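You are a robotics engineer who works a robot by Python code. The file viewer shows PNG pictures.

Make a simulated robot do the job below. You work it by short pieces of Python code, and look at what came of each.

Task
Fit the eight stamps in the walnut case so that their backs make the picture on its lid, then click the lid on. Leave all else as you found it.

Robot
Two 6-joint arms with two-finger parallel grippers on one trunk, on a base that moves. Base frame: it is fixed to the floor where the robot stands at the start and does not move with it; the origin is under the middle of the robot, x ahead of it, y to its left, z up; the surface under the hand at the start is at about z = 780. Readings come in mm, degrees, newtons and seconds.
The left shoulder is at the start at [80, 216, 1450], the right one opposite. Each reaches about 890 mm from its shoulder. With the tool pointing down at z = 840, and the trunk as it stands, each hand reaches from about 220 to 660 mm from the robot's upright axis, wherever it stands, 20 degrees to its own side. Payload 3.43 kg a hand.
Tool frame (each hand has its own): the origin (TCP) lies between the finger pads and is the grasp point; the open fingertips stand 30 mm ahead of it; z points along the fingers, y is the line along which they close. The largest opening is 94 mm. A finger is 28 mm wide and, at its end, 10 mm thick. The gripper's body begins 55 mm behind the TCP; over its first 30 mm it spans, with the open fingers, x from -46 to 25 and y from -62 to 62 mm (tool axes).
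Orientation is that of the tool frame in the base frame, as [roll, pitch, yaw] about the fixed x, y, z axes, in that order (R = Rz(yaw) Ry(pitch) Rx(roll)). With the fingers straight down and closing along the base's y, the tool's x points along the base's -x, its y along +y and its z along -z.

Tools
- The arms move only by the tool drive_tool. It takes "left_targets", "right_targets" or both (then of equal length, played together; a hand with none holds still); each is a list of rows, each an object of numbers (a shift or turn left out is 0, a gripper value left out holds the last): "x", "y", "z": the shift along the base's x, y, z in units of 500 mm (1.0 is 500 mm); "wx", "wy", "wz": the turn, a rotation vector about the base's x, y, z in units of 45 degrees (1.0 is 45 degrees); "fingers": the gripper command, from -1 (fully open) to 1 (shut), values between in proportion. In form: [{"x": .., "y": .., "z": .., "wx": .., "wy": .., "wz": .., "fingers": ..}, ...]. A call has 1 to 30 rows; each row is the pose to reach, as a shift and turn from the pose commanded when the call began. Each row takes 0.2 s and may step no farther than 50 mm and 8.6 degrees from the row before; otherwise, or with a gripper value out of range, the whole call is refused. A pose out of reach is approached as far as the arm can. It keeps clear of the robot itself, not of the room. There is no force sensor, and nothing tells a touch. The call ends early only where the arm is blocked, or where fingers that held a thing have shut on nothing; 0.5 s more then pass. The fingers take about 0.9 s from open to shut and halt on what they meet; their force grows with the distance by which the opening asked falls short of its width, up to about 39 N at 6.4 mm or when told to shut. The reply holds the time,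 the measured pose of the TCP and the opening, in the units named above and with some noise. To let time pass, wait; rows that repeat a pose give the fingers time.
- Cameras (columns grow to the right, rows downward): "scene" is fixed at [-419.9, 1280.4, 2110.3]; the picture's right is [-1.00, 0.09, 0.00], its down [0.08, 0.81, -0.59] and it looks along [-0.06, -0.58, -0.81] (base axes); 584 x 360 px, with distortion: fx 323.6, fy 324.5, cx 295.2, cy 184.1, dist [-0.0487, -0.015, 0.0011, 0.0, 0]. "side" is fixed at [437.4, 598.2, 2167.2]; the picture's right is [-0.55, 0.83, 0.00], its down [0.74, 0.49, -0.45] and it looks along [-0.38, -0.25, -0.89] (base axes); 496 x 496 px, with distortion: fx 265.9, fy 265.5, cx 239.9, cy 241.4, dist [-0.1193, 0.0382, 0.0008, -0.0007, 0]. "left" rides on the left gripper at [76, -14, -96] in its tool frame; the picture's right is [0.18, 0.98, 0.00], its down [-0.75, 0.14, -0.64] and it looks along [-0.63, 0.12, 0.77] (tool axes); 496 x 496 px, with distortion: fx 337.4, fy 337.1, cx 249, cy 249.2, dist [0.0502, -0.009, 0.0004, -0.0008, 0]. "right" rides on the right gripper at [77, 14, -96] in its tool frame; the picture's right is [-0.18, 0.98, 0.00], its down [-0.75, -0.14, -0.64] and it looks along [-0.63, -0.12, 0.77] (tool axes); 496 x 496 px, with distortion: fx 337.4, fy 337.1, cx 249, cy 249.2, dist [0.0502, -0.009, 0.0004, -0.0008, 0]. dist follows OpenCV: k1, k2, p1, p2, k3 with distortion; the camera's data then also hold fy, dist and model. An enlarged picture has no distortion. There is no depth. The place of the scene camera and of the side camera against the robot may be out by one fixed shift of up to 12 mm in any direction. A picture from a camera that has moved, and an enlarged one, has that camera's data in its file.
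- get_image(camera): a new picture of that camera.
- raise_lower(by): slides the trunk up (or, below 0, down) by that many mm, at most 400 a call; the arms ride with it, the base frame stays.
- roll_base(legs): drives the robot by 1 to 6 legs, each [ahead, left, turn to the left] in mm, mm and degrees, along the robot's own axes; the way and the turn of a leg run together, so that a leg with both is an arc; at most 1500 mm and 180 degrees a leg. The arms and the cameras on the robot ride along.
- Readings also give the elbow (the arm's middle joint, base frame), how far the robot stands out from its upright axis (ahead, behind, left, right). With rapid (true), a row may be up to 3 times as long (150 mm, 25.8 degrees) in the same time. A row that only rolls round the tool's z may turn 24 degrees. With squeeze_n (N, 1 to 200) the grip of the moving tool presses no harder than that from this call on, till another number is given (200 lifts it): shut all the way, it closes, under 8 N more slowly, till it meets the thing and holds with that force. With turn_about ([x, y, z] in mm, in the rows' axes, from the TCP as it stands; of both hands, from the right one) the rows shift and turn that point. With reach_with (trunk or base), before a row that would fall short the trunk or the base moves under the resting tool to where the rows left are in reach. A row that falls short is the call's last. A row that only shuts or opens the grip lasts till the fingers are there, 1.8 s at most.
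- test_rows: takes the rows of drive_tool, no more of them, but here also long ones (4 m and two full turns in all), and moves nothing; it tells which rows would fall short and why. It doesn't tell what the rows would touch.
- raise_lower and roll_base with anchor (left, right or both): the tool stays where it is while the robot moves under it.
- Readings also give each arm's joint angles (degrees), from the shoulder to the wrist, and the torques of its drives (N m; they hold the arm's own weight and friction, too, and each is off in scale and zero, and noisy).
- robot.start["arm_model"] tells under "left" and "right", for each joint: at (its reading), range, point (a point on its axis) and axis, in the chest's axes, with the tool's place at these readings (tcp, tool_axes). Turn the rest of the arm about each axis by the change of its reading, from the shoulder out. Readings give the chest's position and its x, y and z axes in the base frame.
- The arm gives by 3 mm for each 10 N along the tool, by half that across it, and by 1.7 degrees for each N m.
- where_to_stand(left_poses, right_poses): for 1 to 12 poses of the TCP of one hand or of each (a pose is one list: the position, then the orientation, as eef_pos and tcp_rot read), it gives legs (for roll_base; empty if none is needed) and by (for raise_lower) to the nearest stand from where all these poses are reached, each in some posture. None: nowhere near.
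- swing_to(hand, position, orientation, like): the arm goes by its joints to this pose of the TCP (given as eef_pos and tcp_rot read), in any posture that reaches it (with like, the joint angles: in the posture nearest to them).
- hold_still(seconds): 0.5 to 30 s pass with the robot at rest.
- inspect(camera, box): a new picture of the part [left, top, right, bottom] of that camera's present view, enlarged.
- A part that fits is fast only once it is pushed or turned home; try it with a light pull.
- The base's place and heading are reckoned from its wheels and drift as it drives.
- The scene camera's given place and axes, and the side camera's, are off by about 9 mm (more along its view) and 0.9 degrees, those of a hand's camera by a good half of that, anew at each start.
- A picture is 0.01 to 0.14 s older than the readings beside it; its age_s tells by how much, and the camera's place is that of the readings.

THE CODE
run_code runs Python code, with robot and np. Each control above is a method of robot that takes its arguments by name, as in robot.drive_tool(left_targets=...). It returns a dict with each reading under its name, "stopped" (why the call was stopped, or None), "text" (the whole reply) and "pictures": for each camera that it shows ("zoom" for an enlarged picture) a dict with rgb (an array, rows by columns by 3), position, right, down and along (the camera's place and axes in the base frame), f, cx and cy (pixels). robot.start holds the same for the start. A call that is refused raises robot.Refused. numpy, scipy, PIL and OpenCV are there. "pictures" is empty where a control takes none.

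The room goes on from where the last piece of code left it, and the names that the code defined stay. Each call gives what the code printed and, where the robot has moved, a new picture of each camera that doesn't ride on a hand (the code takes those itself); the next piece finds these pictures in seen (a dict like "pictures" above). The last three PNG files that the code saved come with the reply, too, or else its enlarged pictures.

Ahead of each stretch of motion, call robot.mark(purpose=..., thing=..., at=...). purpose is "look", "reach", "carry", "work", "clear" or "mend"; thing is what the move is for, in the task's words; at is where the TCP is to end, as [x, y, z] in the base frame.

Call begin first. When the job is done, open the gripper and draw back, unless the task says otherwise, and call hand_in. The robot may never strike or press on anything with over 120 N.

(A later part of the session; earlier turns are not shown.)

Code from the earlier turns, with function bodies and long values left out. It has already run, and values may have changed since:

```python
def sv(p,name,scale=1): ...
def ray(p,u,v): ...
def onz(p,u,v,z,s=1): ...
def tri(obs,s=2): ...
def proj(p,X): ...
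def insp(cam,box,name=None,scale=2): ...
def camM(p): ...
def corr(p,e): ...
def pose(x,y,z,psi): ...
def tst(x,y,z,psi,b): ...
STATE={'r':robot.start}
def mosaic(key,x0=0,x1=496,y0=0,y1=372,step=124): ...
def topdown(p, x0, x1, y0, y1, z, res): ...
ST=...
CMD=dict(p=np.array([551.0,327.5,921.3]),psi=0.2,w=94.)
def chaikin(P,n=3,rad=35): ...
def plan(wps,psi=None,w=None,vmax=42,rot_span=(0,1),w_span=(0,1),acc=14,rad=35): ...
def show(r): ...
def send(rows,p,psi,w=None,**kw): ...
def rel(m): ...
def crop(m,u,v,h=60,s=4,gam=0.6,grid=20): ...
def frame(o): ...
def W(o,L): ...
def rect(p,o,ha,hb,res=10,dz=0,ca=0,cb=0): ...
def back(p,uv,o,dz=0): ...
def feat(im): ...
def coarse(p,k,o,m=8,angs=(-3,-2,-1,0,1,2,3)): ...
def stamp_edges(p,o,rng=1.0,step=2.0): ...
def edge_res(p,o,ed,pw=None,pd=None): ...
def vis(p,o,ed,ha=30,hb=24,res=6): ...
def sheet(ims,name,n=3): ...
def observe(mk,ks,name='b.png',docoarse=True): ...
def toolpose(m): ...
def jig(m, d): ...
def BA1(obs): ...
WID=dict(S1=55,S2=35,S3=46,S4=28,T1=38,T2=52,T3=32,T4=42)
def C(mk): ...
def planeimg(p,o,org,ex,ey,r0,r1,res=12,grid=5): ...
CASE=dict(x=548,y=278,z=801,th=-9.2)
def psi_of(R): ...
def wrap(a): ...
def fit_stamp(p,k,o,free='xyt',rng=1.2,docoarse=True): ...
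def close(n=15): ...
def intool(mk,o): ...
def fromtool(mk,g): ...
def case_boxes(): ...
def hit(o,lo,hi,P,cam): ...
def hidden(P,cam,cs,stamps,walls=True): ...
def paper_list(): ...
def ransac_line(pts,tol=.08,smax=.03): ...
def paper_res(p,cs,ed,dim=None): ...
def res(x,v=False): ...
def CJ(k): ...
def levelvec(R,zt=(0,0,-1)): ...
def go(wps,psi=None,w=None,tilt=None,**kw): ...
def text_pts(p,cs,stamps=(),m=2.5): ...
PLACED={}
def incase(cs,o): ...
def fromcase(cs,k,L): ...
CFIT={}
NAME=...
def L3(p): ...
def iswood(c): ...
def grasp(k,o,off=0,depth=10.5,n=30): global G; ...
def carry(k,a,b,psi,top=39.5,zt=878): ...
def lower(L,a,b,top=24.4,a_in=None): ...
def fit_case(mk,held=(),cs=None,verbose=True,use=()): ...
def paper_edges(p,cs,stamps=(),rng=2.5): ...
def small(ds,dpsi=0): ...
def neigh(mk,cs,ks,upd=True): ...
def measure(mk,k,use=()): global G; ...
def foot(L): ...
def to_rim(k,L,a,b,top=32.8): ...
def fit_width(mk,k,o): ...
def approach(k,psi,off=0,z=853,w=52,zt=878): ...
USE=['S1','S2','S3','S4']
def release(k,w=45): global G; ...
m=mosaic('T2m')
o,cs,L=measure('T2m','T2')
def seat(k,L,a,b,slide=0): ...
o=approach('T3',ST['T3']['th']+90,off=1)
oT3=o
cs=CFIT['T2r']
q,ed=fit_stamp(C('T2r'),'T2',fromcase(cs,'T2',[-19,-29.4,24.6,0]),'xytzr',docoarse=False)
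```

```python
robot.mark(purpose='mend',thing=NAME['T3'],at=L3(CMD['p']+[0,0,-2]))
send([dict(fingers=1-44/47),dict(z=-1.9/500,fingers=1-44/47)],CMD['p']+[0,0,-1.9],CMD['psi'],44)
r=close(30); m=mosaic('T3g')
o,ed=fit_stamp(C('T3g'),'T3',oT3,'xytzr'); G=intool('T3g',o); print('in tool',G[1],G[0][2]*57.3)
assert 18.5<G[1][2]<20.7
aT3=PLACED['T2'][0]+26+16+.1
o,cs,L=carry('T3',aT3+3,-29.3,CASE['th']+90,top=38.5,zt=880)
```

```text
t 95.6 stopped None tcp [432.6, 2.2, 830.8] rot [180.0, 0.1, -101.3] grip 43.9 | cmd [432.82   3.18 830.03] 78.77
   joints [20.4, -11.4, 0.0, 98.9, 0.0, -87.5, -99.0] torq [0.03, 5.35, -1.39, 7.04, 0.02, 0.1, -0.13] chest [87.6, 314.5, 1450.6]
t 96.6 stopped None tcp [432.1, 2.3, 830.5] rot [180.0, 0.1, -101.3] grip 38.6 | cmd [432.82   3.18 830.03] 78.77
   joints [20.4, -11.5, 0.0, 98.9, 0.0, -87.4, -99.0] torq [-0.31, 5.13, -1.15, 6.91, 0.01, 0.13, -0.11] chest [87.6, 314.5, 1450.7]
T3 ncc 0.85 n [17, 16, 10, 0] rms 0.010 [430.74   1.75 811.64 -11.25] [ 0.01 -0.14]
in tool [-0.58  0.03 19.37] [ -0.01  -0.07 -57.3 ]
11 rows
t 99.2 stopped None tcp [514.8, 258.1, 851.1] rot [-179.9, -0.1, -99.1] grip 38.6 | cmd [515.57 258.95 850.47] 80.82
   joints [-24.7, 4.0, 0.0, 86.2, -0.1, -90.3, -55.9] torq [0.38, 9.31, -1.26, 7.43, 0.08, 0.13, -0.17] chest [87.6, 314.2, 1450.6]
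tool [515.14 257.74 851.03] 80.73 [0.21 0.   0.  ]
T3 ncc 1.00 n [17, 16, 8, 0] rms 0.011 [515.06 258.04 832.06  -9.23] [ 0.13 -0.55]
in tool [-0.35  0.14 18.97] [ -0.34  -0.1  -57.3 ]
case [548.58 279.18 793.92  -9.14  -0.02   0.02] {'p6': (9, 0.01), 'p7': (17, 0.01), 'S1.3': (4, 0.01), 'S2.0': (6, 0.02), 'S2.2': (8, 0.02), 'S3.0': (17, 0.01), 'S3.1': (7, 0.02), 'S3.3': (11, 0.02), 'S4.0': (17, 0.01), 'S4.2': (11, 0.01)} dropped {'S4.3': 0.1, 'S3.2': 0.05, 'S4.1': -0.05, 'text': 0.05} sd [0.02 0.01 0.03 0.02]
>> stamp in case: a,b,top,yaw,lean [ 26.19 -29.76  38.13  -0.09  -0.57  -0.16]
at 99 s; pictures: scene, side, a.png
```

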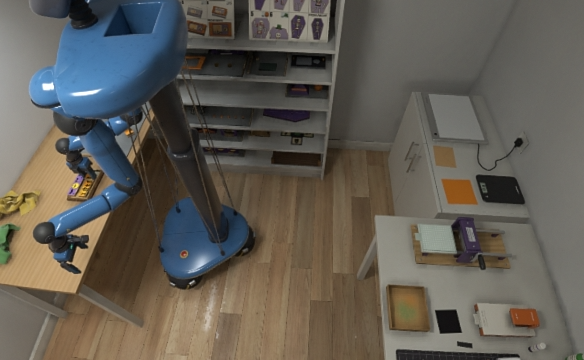

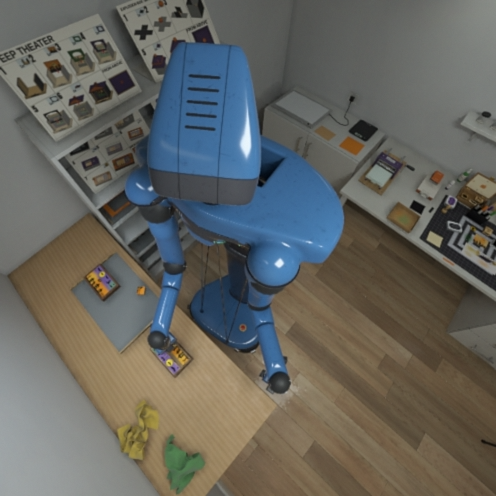

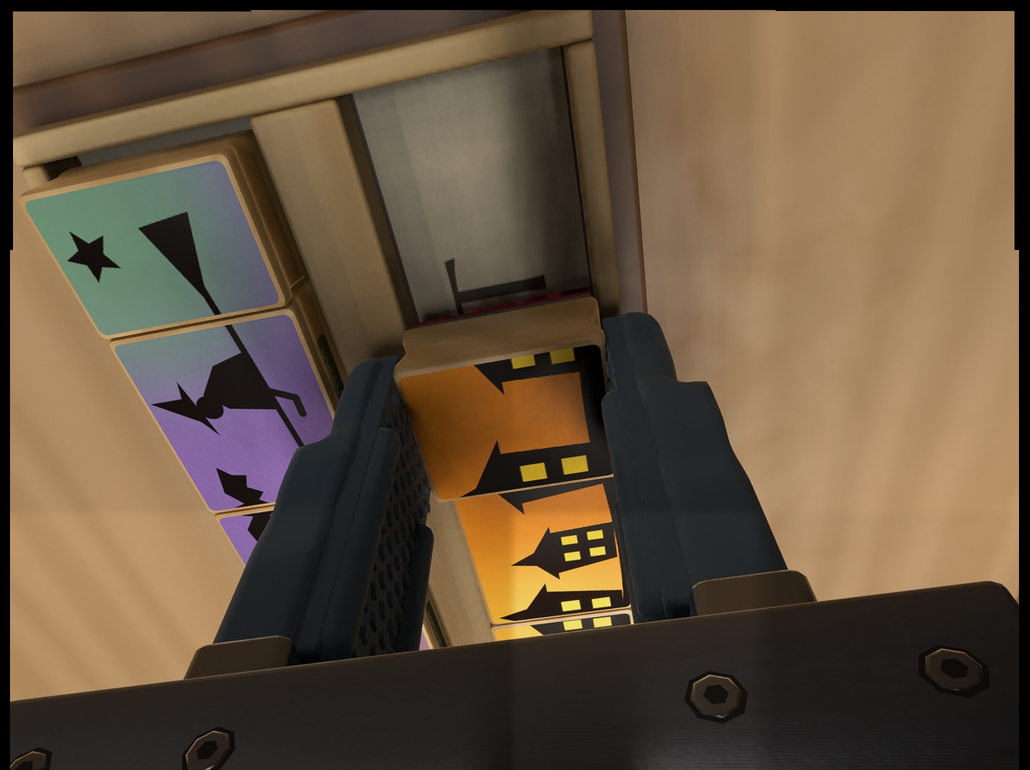

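```python
def release(k,w=45):
    global G
    robot.mark(purpose='clear',thing=NAME[k],at=L3(CMD['p']))
    r=send([dict(fingers=1-w/47)],CMD['p'],CMD['psi'],w)
    mk=k+'r'; m=mosaic(mk); sv(m,'b.png',0.5)
    o,ed=fit_stamp(C(mk),k,dict(ST[k],**fromtool(mk,G)),'xytzr'); cs=fit_case(mk,[o],use=USE); L=incase(cs,o); print('>> released',L); PLACED[k]=L[:4]
    assert L[2]<25.1 and r['right_grip_width']>42
o,cs,L=to_rim('T3',L,24.6,-29.5)
assert L[0]>23.2 and -29.95<foot(L)[1]<-28.8 and L[2]<34.5
seat('T3',L,None,None,slide=22.8-L[0])
o=approach('T4',ST['T4']['th']-90)
```

```text
t 100.0 stopped None tcp [515.9, 260.2, 845.8] rot [-179.9, -0.1, -99.1] grip 38.6 | cmd [516.05 260.67 845.13] 80.91
   joints [-25.0, 4.3, 0.0, 85.1, -0.1, -89.3, -55.6] torq [0.2, 9.89, -1.34, 6.7, 0.05, 0.1, -0.16] chest [87.8, 314.6, 1450.6]
tool [514.83 259.88 846.13] 80.78 [ 0.2  -0.02  0.  ]
T3 ncc 1.00 n [17, 16, 8, 0] rms 0.012 [514.81 260.27 826.97  -9.18] [ 0.09 -0.41]
in tool [-0.46  0.09 19.15] [ -0.2   -0.09 -57.3 ]
case [547.72 278.98 793.56  -9.11  -0.03   0.  ] {'p6': (15, 0.01), 'p7': (17, 0.01), 'text': (4, 0.05), 'S2.0': (7, 0.02), 'S2.2': (9, 0.03), 'S3.0': (17, 0.01), 'S3.1': (8, 0.02), 'S3.2': (20, 0.03), 'S3.3': (12, 0.02), 'S4.0': (16, 0.01), 'S4.1': (17, 0.03), 'S4.2': (8, 0.05)} dropped {'S4.3': 0.1} sd [0.02 0.02 0.03 0.02]
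>> stamp in case: a,b,top,yaw,lean [ 23.67 -29.56  33.39  -0.07  -0.41  -0.13]
t 101.6 stopped None tcp [515.8, 259.5, 843.1] rot [-179.6, -0.1, -99.3] grip 39.1 | cmd [516.19 261.53 836.14] 80.91
   joints [-25.0, 4.4, 0.0, 84.3, -0.3, -88.3, -55.6] torq [-0.23, 6.89, -1.28, 3.52, 0.18, 0.75, -0.12] chest [86.6, 313.1, 1449.8]
tool [515.28 259.91 843.5 ] 80.67 [0.22 0.58 0.  ]
T3 ncc 1.00 n [16, 16, 9, 0] rms 0.011 [515.34 260.35 824.6   -9.38] [ 1.73 -0.25]
in tool [-0.48  0.21 18.89] [ -0.13  -1.12 -57.29]
case [547.79 279.6  794.06  -9.16   0.03   0.05] {'p6': (12, 0.01), 'p7': (17, 0.01), 'text': (2, 0.05), 'S2.0': (6, 0.03), 'S2.2': (8, 0.03), 'S3.0': (17, 0.01), 'S3.1': (8, 0.02), 'S3.2': (20, 0.03), 'S3.3': (11, 0.0), 'S4.0': (16, 0.01), 'S4.1': (17, 0.03), 'S4.2': (8, 0.04)} dropped {'S4.3': 0.12} sd [0.02 0.02 0.03 0.02]
>> stamp in case: a,b,top,yaw,lean [ 24.14 -28.96  30.58  -0.23  -0.3   -1.69]
Traceback (most recent call last):
  File "code47", line 11, in <module>
    seat('T3',L,None,None,slide=22.8-L[0])
    ~~~~^^^^^^^^^^^^^^^^^^^^^^^^^^^^^^^^^^
  File "code44", line 9, in seat
    assert L[2]<26.2 and abs(L[4])<1.5 and abs(L[5])<1.5, 'not seated'
           ^^^^^^^^^^^^^^^^^^^^^^^^^^^^^^^^^^^^^^^^^^^^^
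AssertionError: not seated
at 102 s; pictures: scene, side, a.png, c.png
```

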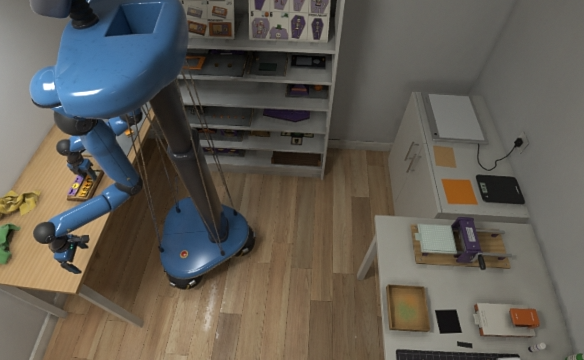

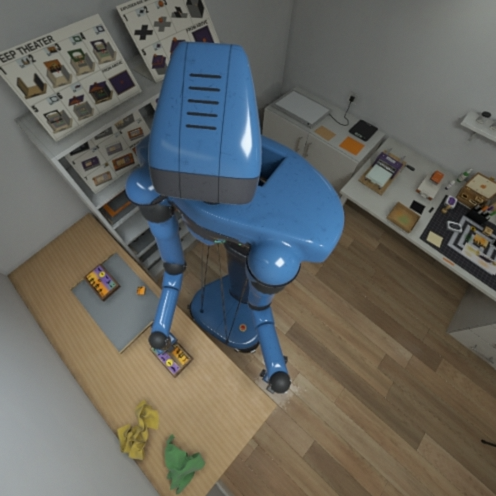

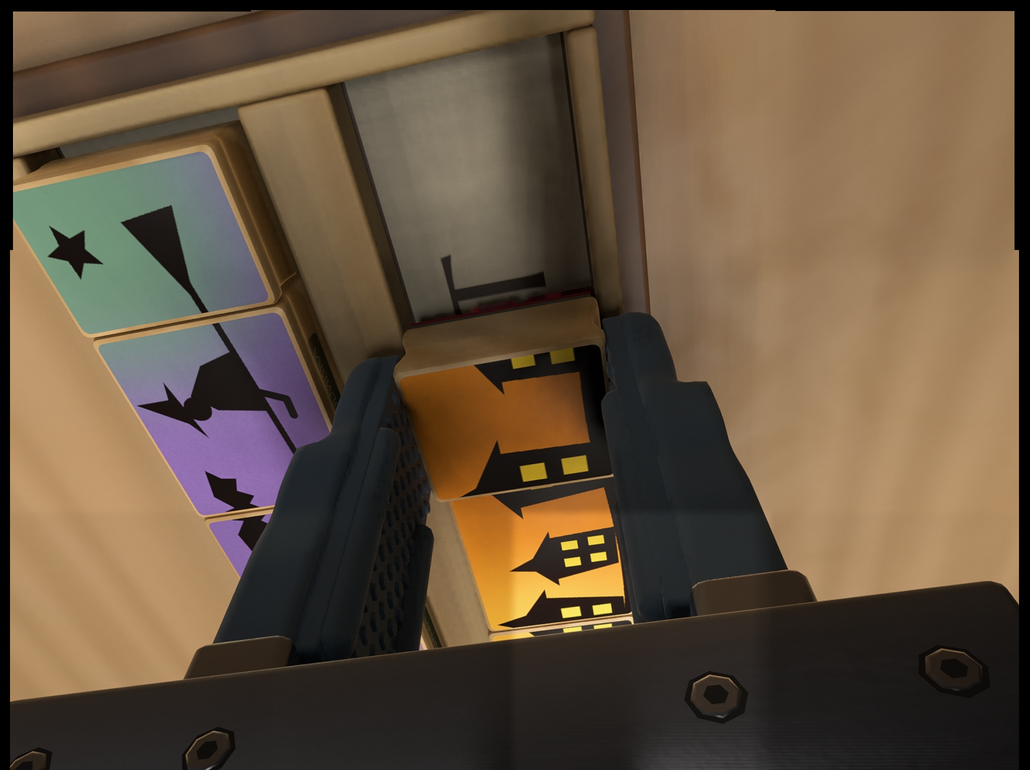

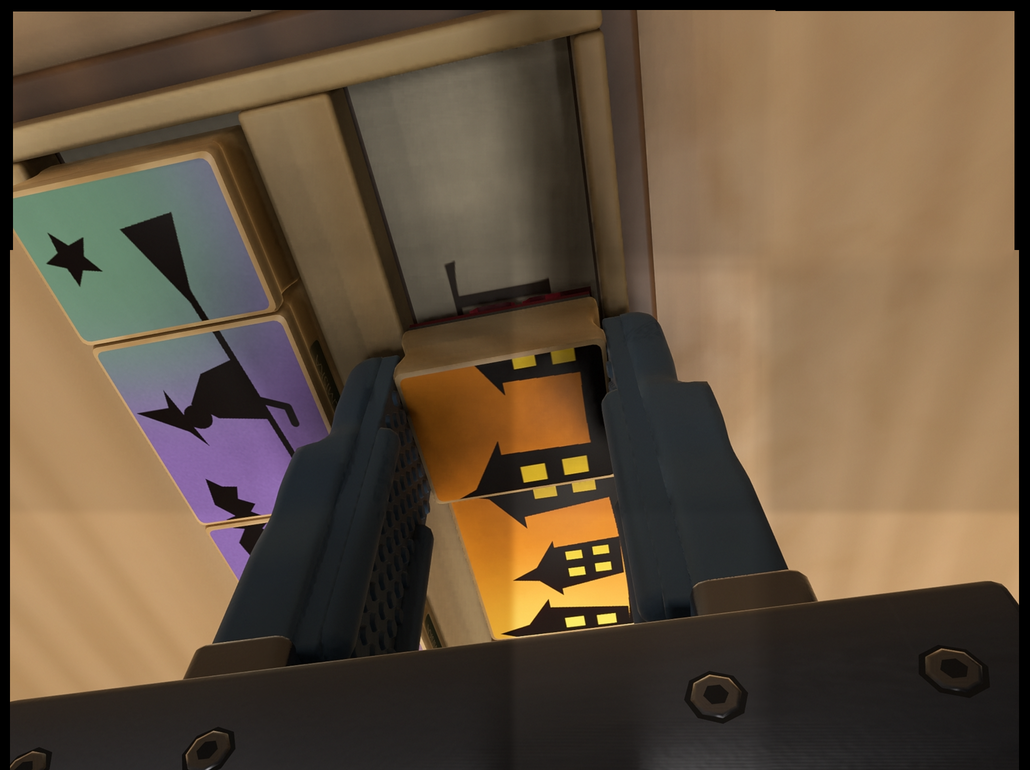

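```python
robot.mark(purpose='mend',thing=NAME['T3'],at=L3(CMD['p']))
small([[0.2,0,4],[0.5,-.3,7],[0.6,-.6,7.4]])
m=mosaic('T3m'); sv(m,'a.png',0.5); o,cs,L=measure('T3m','T3'); print(foot(L))
```

```text
t 102.5 stopped None tcp [515.8, 259.6, 843.1] rot [-179.9, -0.1, -99.3] grip 39.1 | cmd [515.5  261.03 843.54] 80.91
   joints [-24.9, 4.3, 0.0, 84.7, -0.1, -89.0, -55.7] torq [0.02, 9.51, -1.1, 7.17, 0.02, 0.08, -0.13] chest [88.5, 314.2, 1449.2]
tool [517.27 259.11 845.21] 80.87 [ 0.21 -0.05  0.  ]
T3 ncc 1.00 n [17, 16, 9, 0] rms 0.012 [517.14 259.52 826.36  -9.17] [ 1.09 -0.37]
in tool [-0.46  0.18 18.85] [ -0.16  -1.11 -57.29]
case [550.14 278.73 794.38  -9.06   0.     0.  ] {'p6': (15, 0.0), 'p7': (17, 0.01), 'text': (2, 0.04), 'S2.0': (7, 0.02), 'S2.2': (8, 0.05), 'S3.0': (17, 0.02), 'S3.1': (8, 0.02), 'S3.2': (20, 0.03), 'S3.3': (12, 0.05), 'S4.0': (16, 0.01), 'S4.1': (17, 0.03), 'S4.2': (8, 0.02), 'S4.3': (11, 0.05)} dropped {} sd [0.02 0.01 0.02 0.02]
>> stamp in case: a,b,top,yaw,lean [ 24.16 -29.56  31.98  -0.12  -0.37  -1.09]
(np.float64(24.28329976198084), np.float64(-29.198231401199152))
at 102 s; pictures: scene, side, a.png
```

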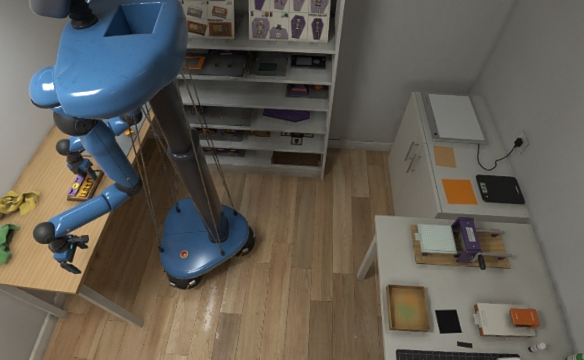

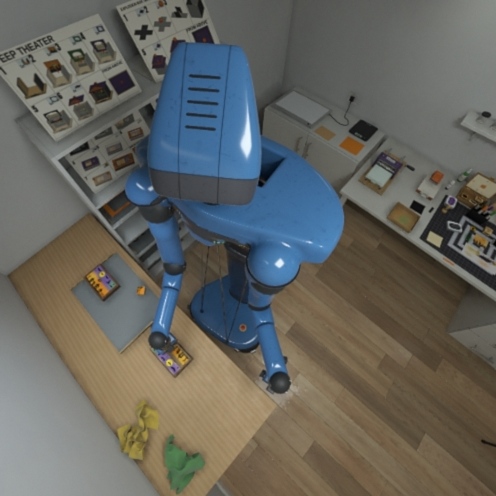

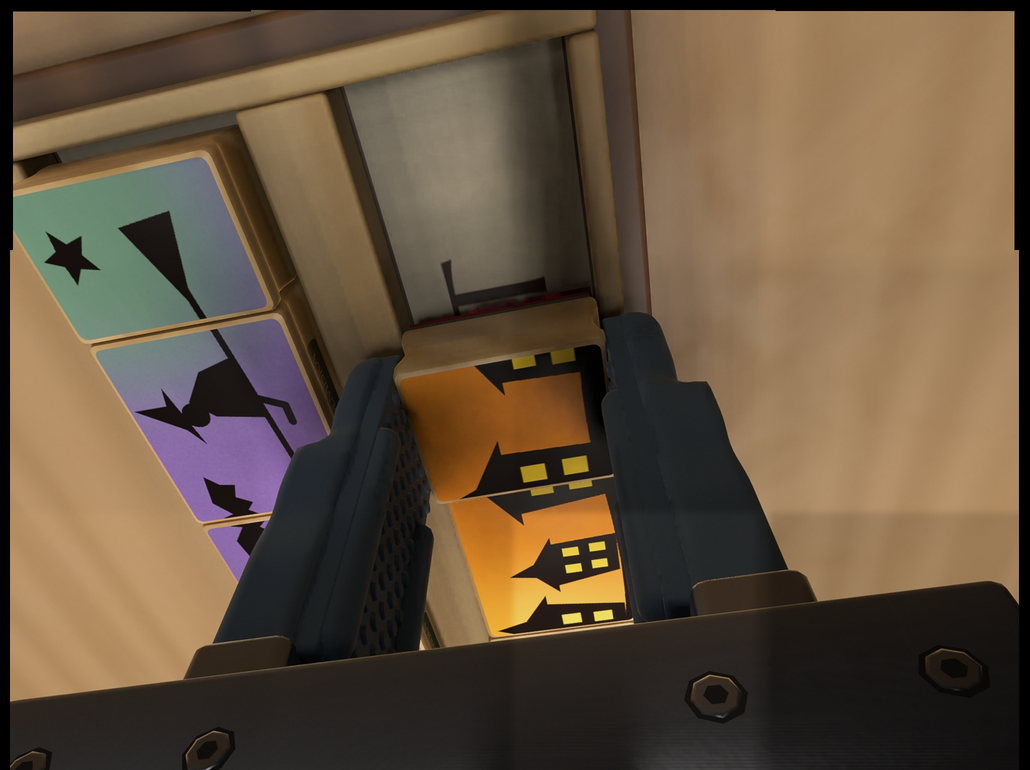

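```python
robot.mark(purpose='carry',thing=NAME['T3'],at=L3(CMD['p']+[0,1,-7.5]))
small([[0,-.4,-1.5],[0,-.4,-3.2],[0,-.4,-5]])
m=mosaic('T3e'); sv(m,'c.png',0.5); o,cs,L=measure('T3e','T3')
assert L[2]<29.6
da=22.9-L[0]; dz=24.7-L[2]
small([[da*.6,0,dz*.3],[da,0,dz*.6],[da,0,dz]])
m=mosaic('T3d'); sv(m,'c.png',0.5); o,cs,L=measure('T3d','T3')
assert L[2]<26 and L[0]<23.6
release('T3')
o=approach('T4',ST['T4']['th']-90)
```

```text
t 103.3 stopped None tcp [515.4, 260.4, 840.0] rot [-180.0, -0.1, -99.3] grip 39.1 | cmd [515.11 261.1  838.54] 80.91
   joints [-24.9, 4.4, 0.0, 83.8, -0.1, -88.2, -55.7] torq [0.15, 10.12, -1.1, 7.19, 0.03, 0.12, -0.13] chest [88.8, 314.1, 1449.2]
tool [515.73 259.58 838.57] 80.78 [ 0.21 -0.14  0.  ]
T3 ncc 1.00 n [17, 16, 7, 0] rms 0.011 [515.56 259.95 819.79  -9.26] [ 0.99 -0.43]
in tool [-0.42  0.19 18.78] [ -0.21  -1.1  -57.29]
case [548.41 279.26 792.07  -9.14   0.02  -0.02] {'p6': (13, 0.01), 'p7': (16, 0.01), 'text': (2, 0.01), 'S2.0': (6, 0.02), 'S2.2': (8, 0.04), 'S3.0': (17, 0.02), 'S3.1': (8, 0.02), 'S3.2': (20, 0.04), 'S4.0': (14, 0.02), 'S4.1': (17, 0.03), 'S4.2': (6, 0.03), 'S4.3': (11, 0.02)} dropped {'S3.3': -0.09} sd [0.02 0.02 0.03 0.02]
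>> stamp in case: a,b,top,yaw,lean [ 24.29 -29.36  27.72  -0.12  -0.41  -0.97]
t 104.1 stopped None tcp [516.0, 260.3, 838.8] rot [-180.0, -0.1, -99.3] grip 39.1 | cmd [515.33 262.47 835.52] 80.91
   joints [-25.0, 4.6, 0.0, 83.1, -0.1, -87.8, -55.6] torq [0.39, 10.04, -1.31, 6.73, 0.13, -0.03, -0.14] chest [88.8, 314.1, 1449.3]
tool [516.22 260.73 837.51] 80.84 [ 0.13 -0.05  0.  ]
T3 ncc 1.00 n [17, 16, 7, 0] rms 0.011 [516.07 261.12 818.74  -9.22] [ 1.1  -0.35]
in tool [-0.41  0.21 18.77] [ -0.21  -1.13 -57.29]
case [548.55 279.34 793.57  -9.07  -0.02   0.  ] {'p6': (16, 0.01), 'p7': (16, 0.02), 'text': (2, 0.01), 'S2.0': (7, 0.02), 'S2.2': (9, 0.02), 'S3.0': (17, 0.01), 'S3.1': (8, 0.02), 'S3.2': (20, 0.01), 'S3.3': (11, 0.02), 'S4.0': (13, 0.01)} dropped {'S4.3': 0.12, 'S4.1': -0.05, 'S4.2': -0.1} sd [0.02 0.02 0.02 0.02]
>> stamp in case: a,b,top,yaw,lean [ 23.11 -29.21  25.16  -0.16  -0.35  -1.12]
t 104.8 stopped None tcp [514.3, 261.1, 836.5] rot [-180.0, -0.1, -99.3] grip 45.0 | cmd [515.33 262.47 835.52] 80.91
   joints [-25.1, 4.5, 0.0, 83.1, -0.1, -87.7, -55.5] torq [0.38, 10.3, -1.27, 7.04, 0.02, 0.06, -0.18] chest [88.7, 314.1, 1449.2]
T3 ncc 0.87 n [17, 16, 13, 13] rms 0.010 [516.56 261.61 818.3   -9.2 ] [-0.01  0.05]
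case [549.11 279.57 793.76  -9.14   0.02   0.04] {'p6': (8, 0.0), 'p7': (16, 0.0), 'text': (2, 0.04), 'S2.0': (5, 0.03), 'S2.2': (6, 0.05), 'S3.0': (17, 0.01), 'S3.1': (7, 0.02), 'S3.2': (20, 0.02), 'S3.3': (10, 0.05), 'S4.0': (13, 0.01), 'S4.1': (17, 0.03), 'S4.2': (4, 0.04), 'S4.3': (11, 0.05)} dropped {} sd [0.02 0.02 0.03 0.02]
>> released [ 22.88 -29.27  24.56  -0.06   0.02   0.03]
13 rows
t 107.8 stopped None tcp [391.6, -56.2, 853.8] rot [179.9, -0.3, -146.4] grip 52.1 | cmd [392.1 -56.8 853. ] 33.6
   joints [35.1, -13.2, 0.0, 104.4, -0.1, -91.4, -68.6] torq [-0.33, 3.86, -1.17, 7.4, -0.06, 0.11, -0.07] chest [89.0, 314.1, 1449.2]
tool [392.68 -56.07 853.56] 33.522259354852196 [-0.   -0.36 -0.  ]
T4 width 41.97 z 811.46 [17 17 18 18] rms 0.011
in tool [ 0.49 -0.93 42.1 ]
at 108 s; pictures: scene, side, c.png, b.png, a.png
```

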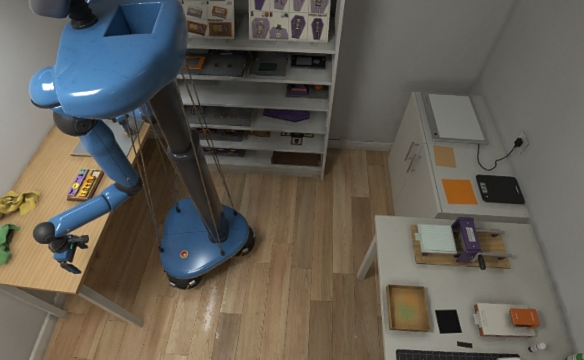

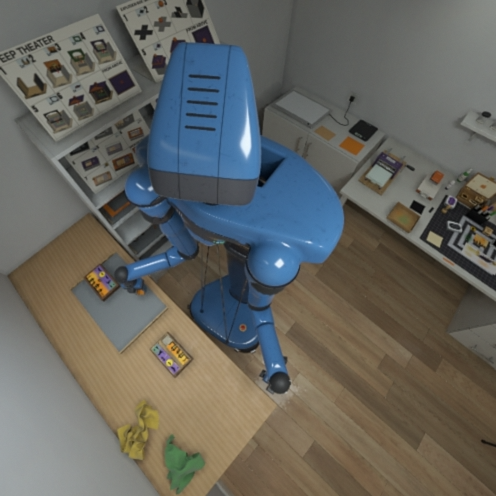

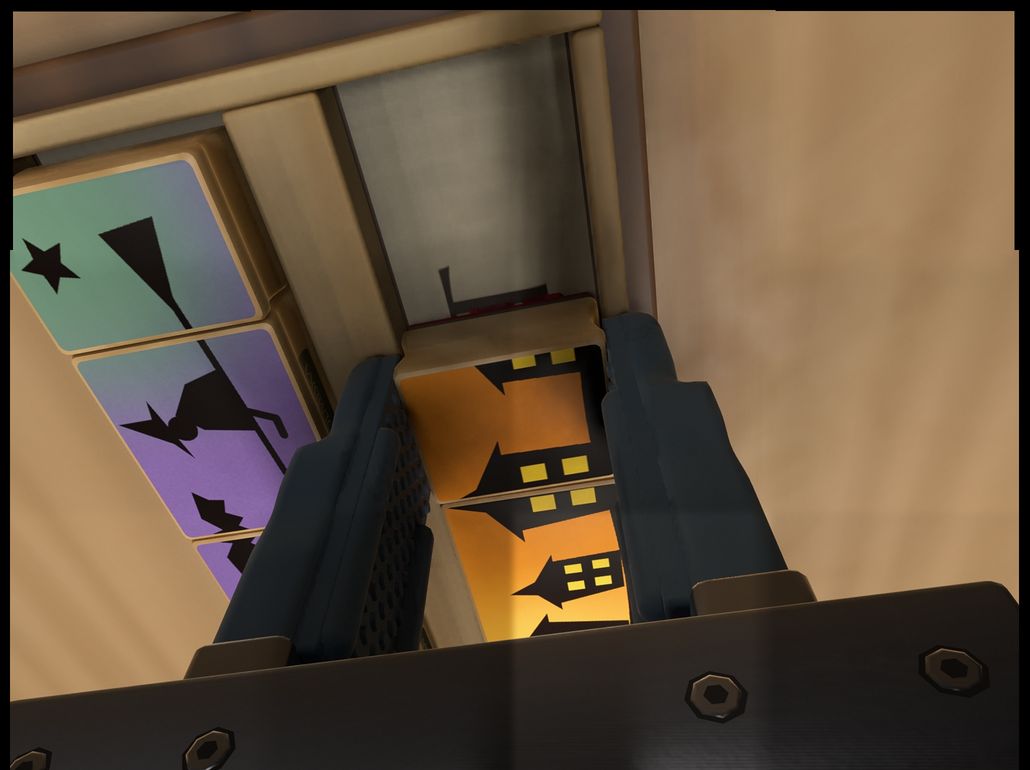

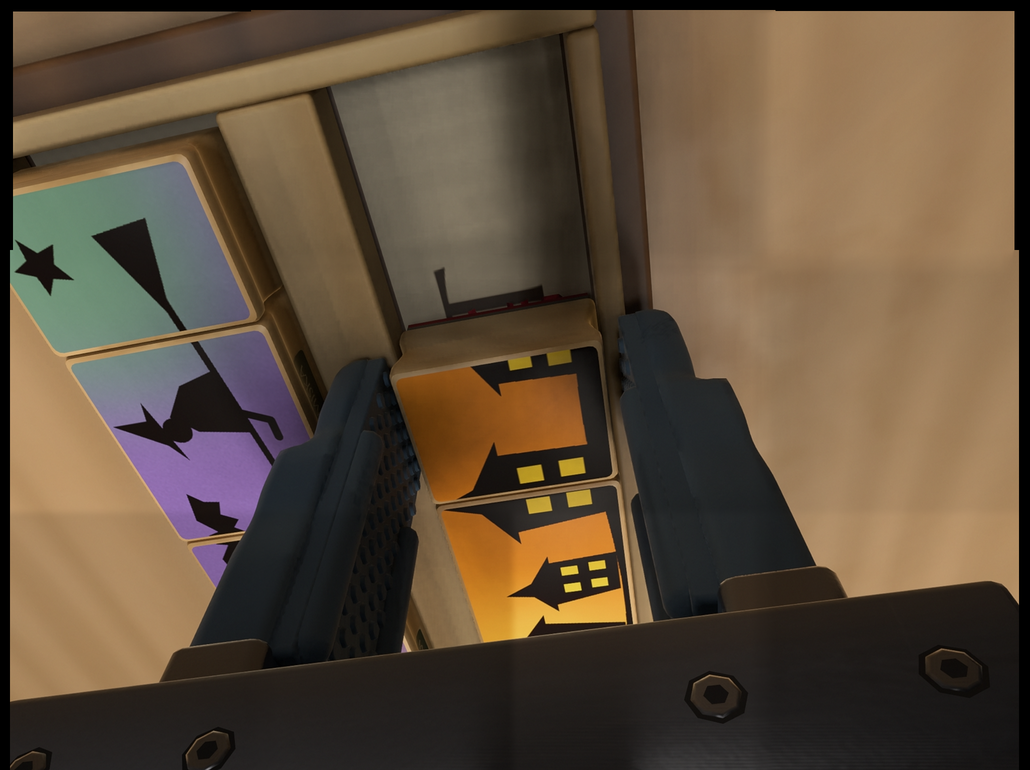

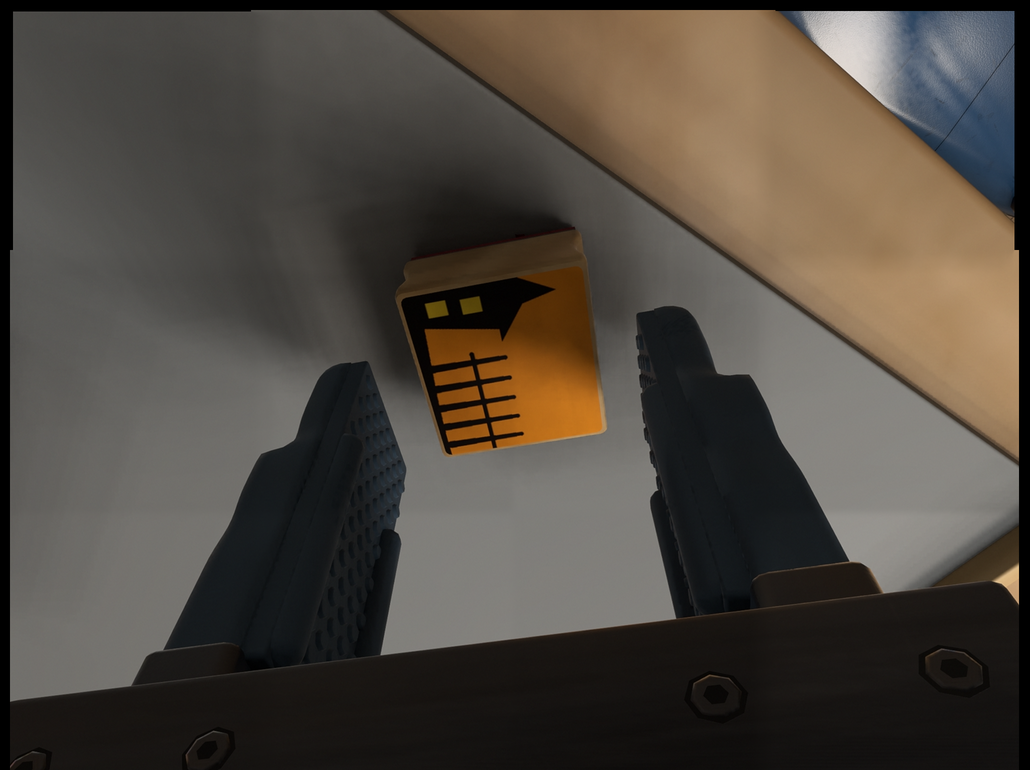

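```python
CASE.update(x=549.0,y=279.3,z=793.5,th=-9.13); USE=['S2','S3','S4','T2','T3']
grasp('T4',o,depth=10.5)
o,cs,L=carry('T4',61.45,-29.3,CASE['th']-90.1,top=52,zt=882)
```

```text
d [ -0.15  -1.04 -22.6 ] -0.1282731637835468
4 rows
t 109.0 stopped None tcp [392.0, -59.3, 831.1] rot [179.9, -0.3, -146.4] grip 52.1 | cmd [391.95 -57.84 830.4 ] 33.47
   joints [35.4, -12.5, 0.0, 99.9, -0.1, -87.5, -68.8] torq [-0.17, 4.75, -1.29, 7.15, 0.04, 0.06, -0.1] chest [88.8, 314.1, 1449.2]
t 110.5 stopped None tcp [391.6, -59.2, 830.9] rot [-180.0, -0.3, -146.4] grip 38.7 | cmd [391.95 -57.84 830.4 ] 33.47
   joints [35.4, -12.6, 0.0, 99.9, -0.1, -87.4, -68.9] torq [-0.24, 4.83, -1.11, 6.7, 0.0, -0.01, -0.05] chest [88.8, 314.1, 1449.2]
T4 ncc 0.67 n [17, 16, 0, 18] rms 0.011 [393.23 -58.38 810.81 123.82] [ 0.27 -0.42]
in tool [-0.37 -0.21 20.24] [ -0.74  -0.2  -57.29]
20 rows
t 114.8 stopped None tcp [511.6, 223.8, 866.0] rot [-179.6, -0.1, 80.6] grip 38.7 | cmd [510.59 224.91 865.14] -99.23
   joints [-19.7, 1.1, 0.0, 92.4, 0.3, -93.7, 119.3] torq [-0.23, 8.27, -1.22, 7.48, 0.15, 0.13, -0.1] chest [88.9, 314.1, 1449.2]
tool [510.96 222.66 866.31] -99.28 [-0.15 -0.23 -0.  ]
T4 ncc 1.00 n [17, 17, 7, 10] rms 0.011 [510.85 222.62 846.67  -9.23] [-0.3   0.01]
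in tool [-0.1  -0.01 19.64] [ -0.11   0.04 -57.3 ]
case [547.83 279.38 793.24  -9.13  -0.01  -0.  ] {'S3.0': (17, 0.03), 'S3.1': (6, 0.03), 'S3.2': (19, 0.03), 'S3.3': (20, 0.03), 'S4.0': (14, 0.03), 'S4.2': (11, 0.05), 'S4.3': (10, 0.05), 'T2.3': (5, 0.01), 'T3.0': (17, 0.03), 'T3.2': (13, 0.02), 'T3.3': (13, 0.03)} dropped {'T2.0': -0.17, 'S4.1': -0.09, 'T3.1': -0.09} sd [0.01 0.02 0.03 0.01]
>> stamp in case: a,b,top,yaw,lean [ 61.92 -27.52  53.43  -0.1    0.01   0.29]
at 115 s; pictures: scene, side, a.png
```

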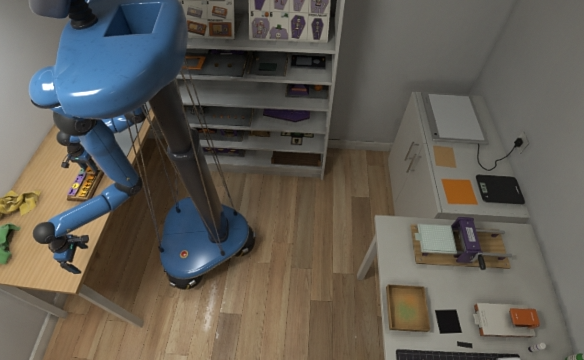

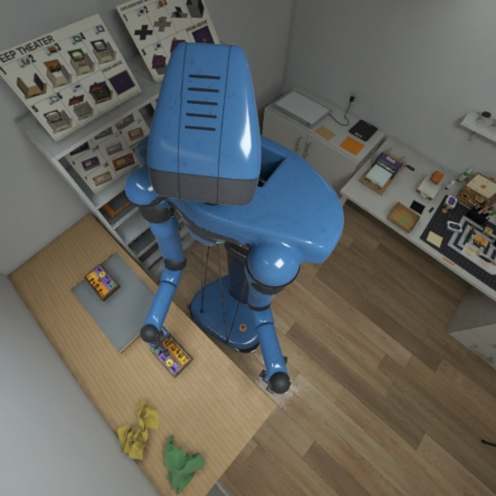

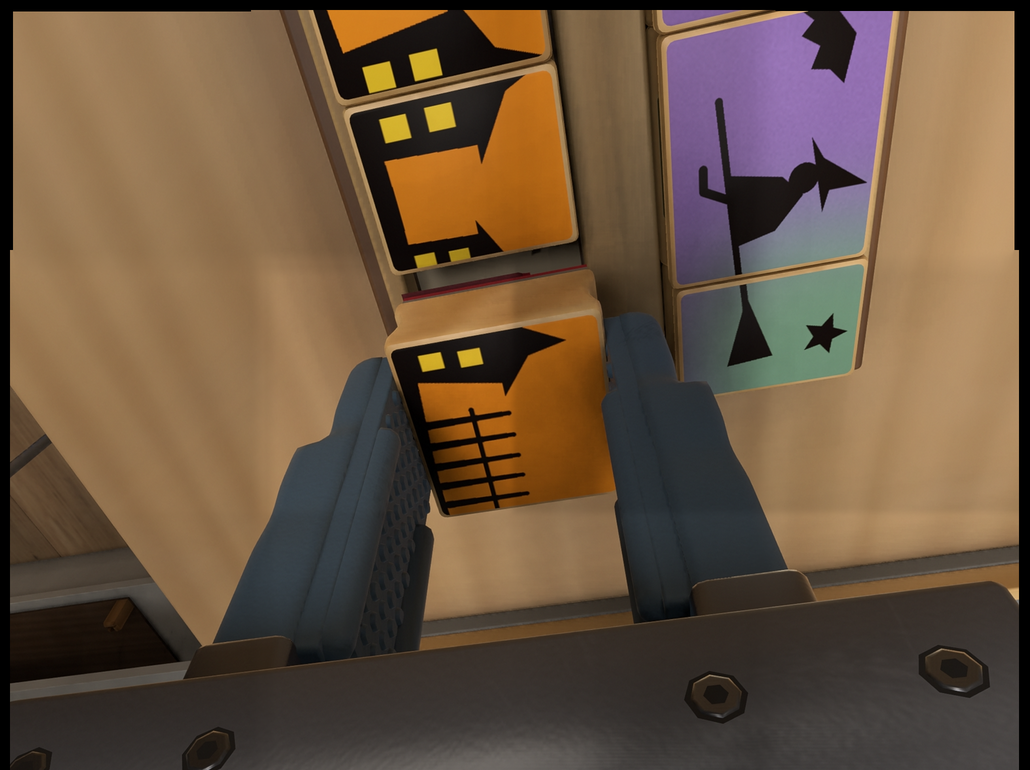

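```python
CASE.update(x=548.2)
o,cs,L=to_rim('T4',L,61.4,-29.4,top=32.2); print(foot(L))
```

```text
t 116.1 stopped None tcp [507.3, 224.9, 845.1] rot [-179.7, 0.0, 80.7] grip 38.7 | cmd [508.9  225.71 843.91] -99.13
   joints [-20.1, 1.1, 0.0, 88.6, 0.2, -89.9, 119.5] torq [0.07, 8.88, -1.32, 7.56, 0.05, 0.15, -0.13] chest [88.9, 314.1, 1449.2]
tool [508.84 225.41 846.16] -99.32 [-0.23 -0.33 -0.  ]
T4 ncc 1.00 n [17, 17, 7, 9] rms 0.011 [508.7  225.39 826.53  -9.27] [-0.4   0.06]
in tool [-0.1  -0.01 19.63] [ -0.11   0.04 -57.3 ]
case [548.13 280.48 794.38  -9.14  -0.03  -0.03] {'S2.0': (7, 0.01), 'S3.0': (17, 0.02), 'S3.1': (12, 0.01), 'S3.2': (20, 0.02), 'S3.3': (20, 0.02), 'S4.0': (16, 0.02), 'T2.3': (6, 0.01), 'T3.0': (17, 0.03), 'T3.1': (16, 0.02), 'T3.2': (13, 0.01), 'T3.3': (13, 0.01)} dropped {'T2.0': -0.24, 'S4.2': -0.18, 'S4.1': -0.11, 'S4.3': 0.14} sd [0.01 0.01 0.03 0.01]
>> stamp in case: a,b,top,yaw,lean [ 60.66 -30.19  32.1   -0.12   0.09   0.37]
(np.float64(60.634176752330134), np.float64(-30.31729149468285))
at 116 s; pictures: scene, side, a.png
```

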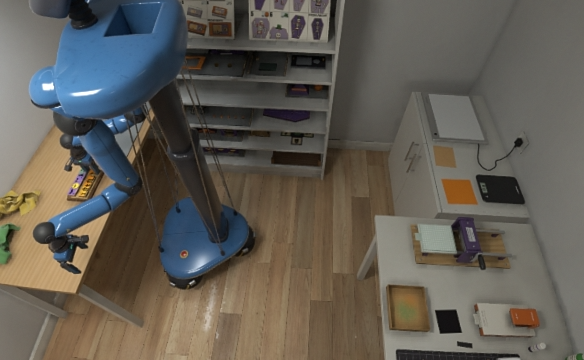

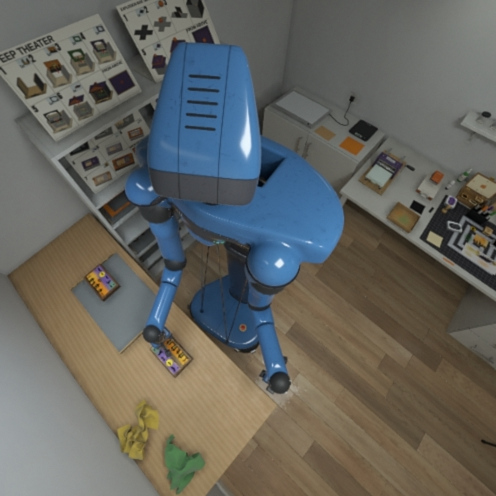

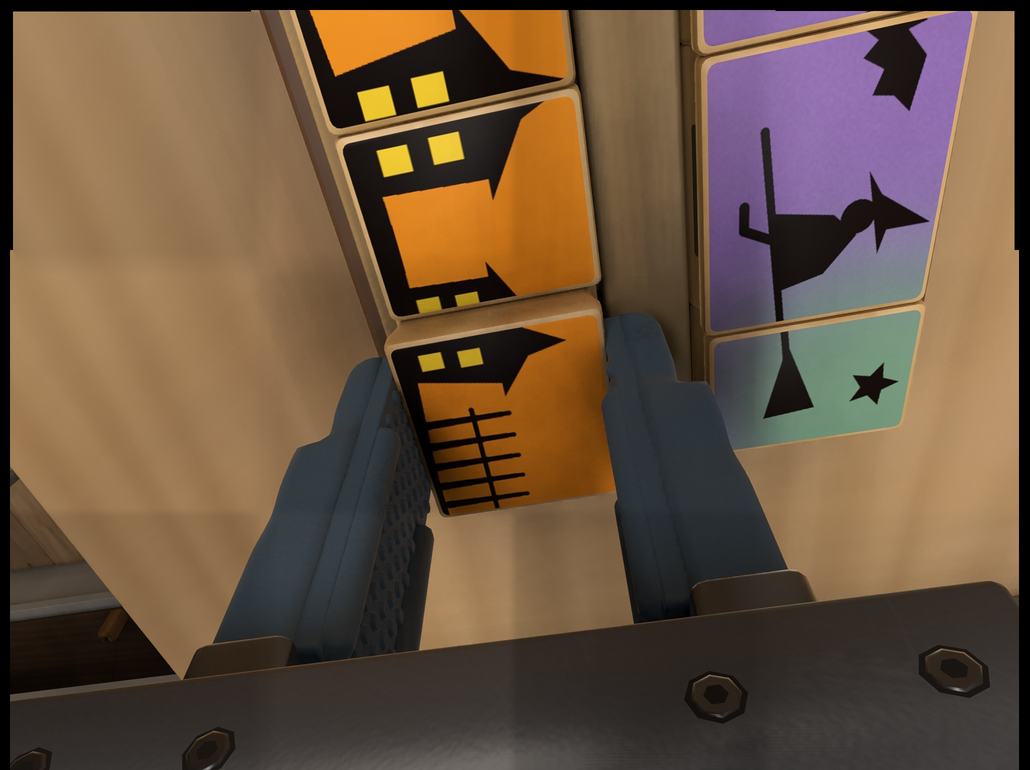

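```python
small([[0.1,.9,-.4]])
m=mosaic('T4m'); sv(m,'a.png',0.5); o,cs,L=measure('T4m','T4'); print(foot(L))
assert -29.8<foot(L)[1]<-28.9
small([[0,0,-1.6],[0,0,-3.2],[0,0,-4.6]])
m=mosaic('T4e'); sv(m,'a.png',0.5); o,cs,L=measure('T4e','T4'); print(foot(L))
assert L[2]<29.6
small([[0,0,24.6-L[2]]])
release('T4')
```

```text
t 116.5 stopped None tcp [507.4, 224.9, 844.8] rot [-179.8, -0.1, 80.7] grip 38.7 | cmd [509.78 225.46 843.51] -99.13
   joints [-20.1, 1.2, 0.0, 88.5, 0.2, -89.8, 119.5] torq [0.0, 9.41, -1.17, 7.06, 0.06, 0.14, -0.15] chest [88.7, 314.1, 1449.2]
tool [508.98 225.43 845.94] -99.32 [-0.24 -0.31 -0.  ]
T4 ncc 1.00 n [17, 17, 7, 10] rms 0.012 [508.85 225.41 826.31  -9.27] [-0.37  0.08]
in tool [-0.1  -0.01 19.63] [ -0.11   0.03 -57.3 ]
case [548.18 280.46 794.35  -9.14  -0.03  -0.02] {'S2.0': (7, 0.01), 'S3.0': (17, 0.02), 'S3.1': (12, 0.01), 'S3.2': (20, 0.02), 'S3.3': (20, 0.02), 'S4.0': (16, 0.02), 'T2.3': (6, 0.0), 'T3.0': (17, 0.03), 'T3.1': (16, 0.02), 'T3.2': (13, 0.01), 'T3.3': (13, 0.01)} dropped {'T2.0': -0.24, 'S4.1': -0.11, 'S4.2': -0.18, 'S4.3': 0.13} sd [0.01 0.01 0.03 0.01]
>> stamp in case: a,b,top,yaw,lean [ 60.61 -30.1   31.92  -0.12   0.1    0.34]
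(np.float64(60.57740819607306), np.float64(-30.213259024585703))
Traceback (most recent call last):
  File "code52", line 4, in <module>
    assert -29.8<foot(L)[1]<-28.9
           ^^^^^^^^^^^^^^^^^^^^^^
AssertionError
at 116 s; pictures: scene, side, a.png
```

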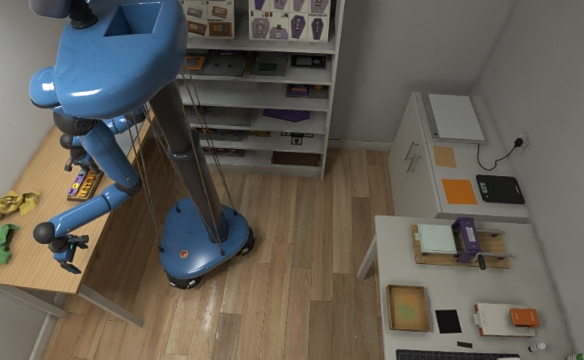

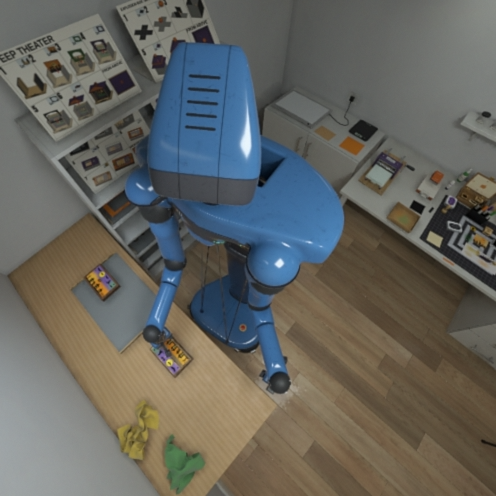

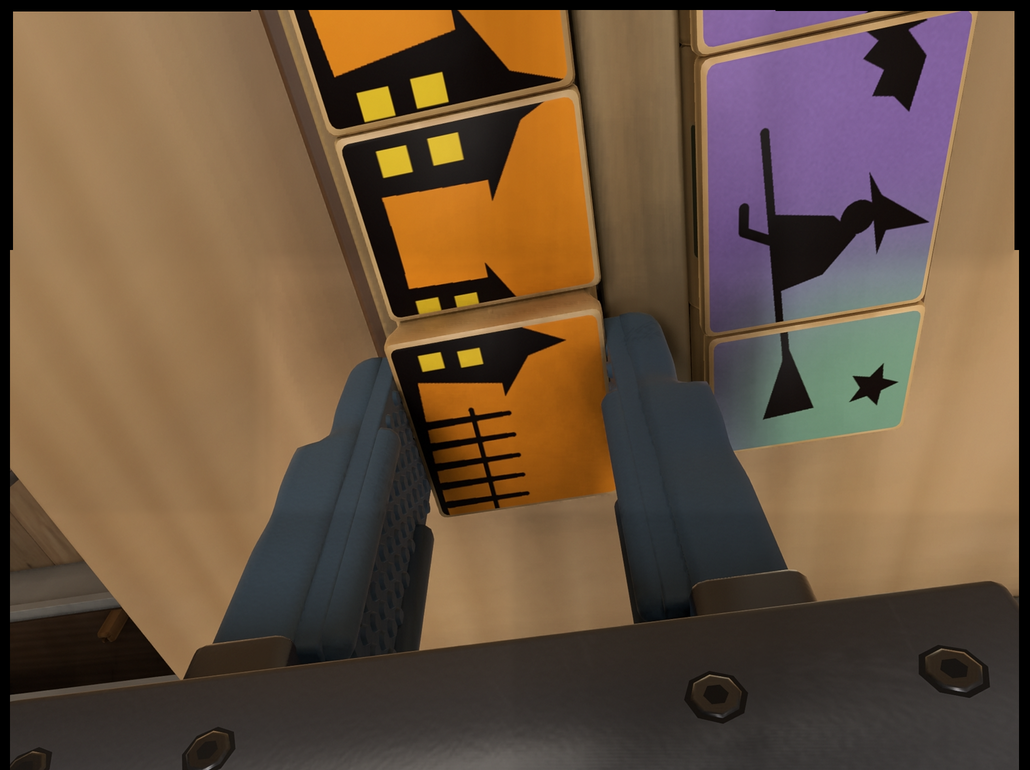

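```python
r=robot.hold_still(seconds=0.5); STATE['r']=r; show(r)
m=mosaic('T4m'); sv(m,'a.png',0.5); o,cs,L=measure('T4m','T4'); print(foot(L))
```

```text
t 117.0 stopped None tcp [508.9, 224.6, 844.9] rot [-179.8, -0.1, 80.7] grip 38.7 | cmd [509.78 225.46 843.51] -99.13
   joints [-20.1, 1.2, 0.0, 88.4, 0.2, -89.7, 119.5] torq [0.12, 9.25, -1.16, 7.28, 0.04, 0.05, -0.13] chest [88.8, 314.1, 1449.2]
tool [510.1  225.49 844.96] -99.26 [-0.17 -0.17 -0.  ]
T4 ncc 1.00 n [17, 17, 7, 9] rms 0.010 [510.01 225.45 825.33  -9.2 ] [-0.23  0.03]
in tool [-0.1  -0.01 19.63] [ -0.11   0.04 -57.3 ]
case [549.09 280.43 793.85  -9.09   0.05  -0.08] {'S2.0': (7, 0.01), 'S3.0': (17, 0.01), 'S3.1': (13, 0.01), 'S3.2': (20, 0.01), 'S3.3': (20, 0.01), 'S4.0': (16, 0.02), 'T2.3': (6, 0.0), 'T3.0': (17, 0.04), 'T3.1': (16, 0.03), 'T3.2': (13, 0.02), 'T3.3': (13, 0.01)} dropped {'T2.0': -0.23, 'S4.1': -0.11, 'S4.2': -0.16, 'S4.3': 0.13} sd [0.01 0.01 0.03 0.02]
>> stamp in case: a,b,top,yaw,lean [ 60.52 -29.87  31.42  -0.11   0.11   0.28]
(np.float64(60.4791547519342), np.float64(-29.96292929205045))
at 117 s; pictures: scene, side, a.png
```

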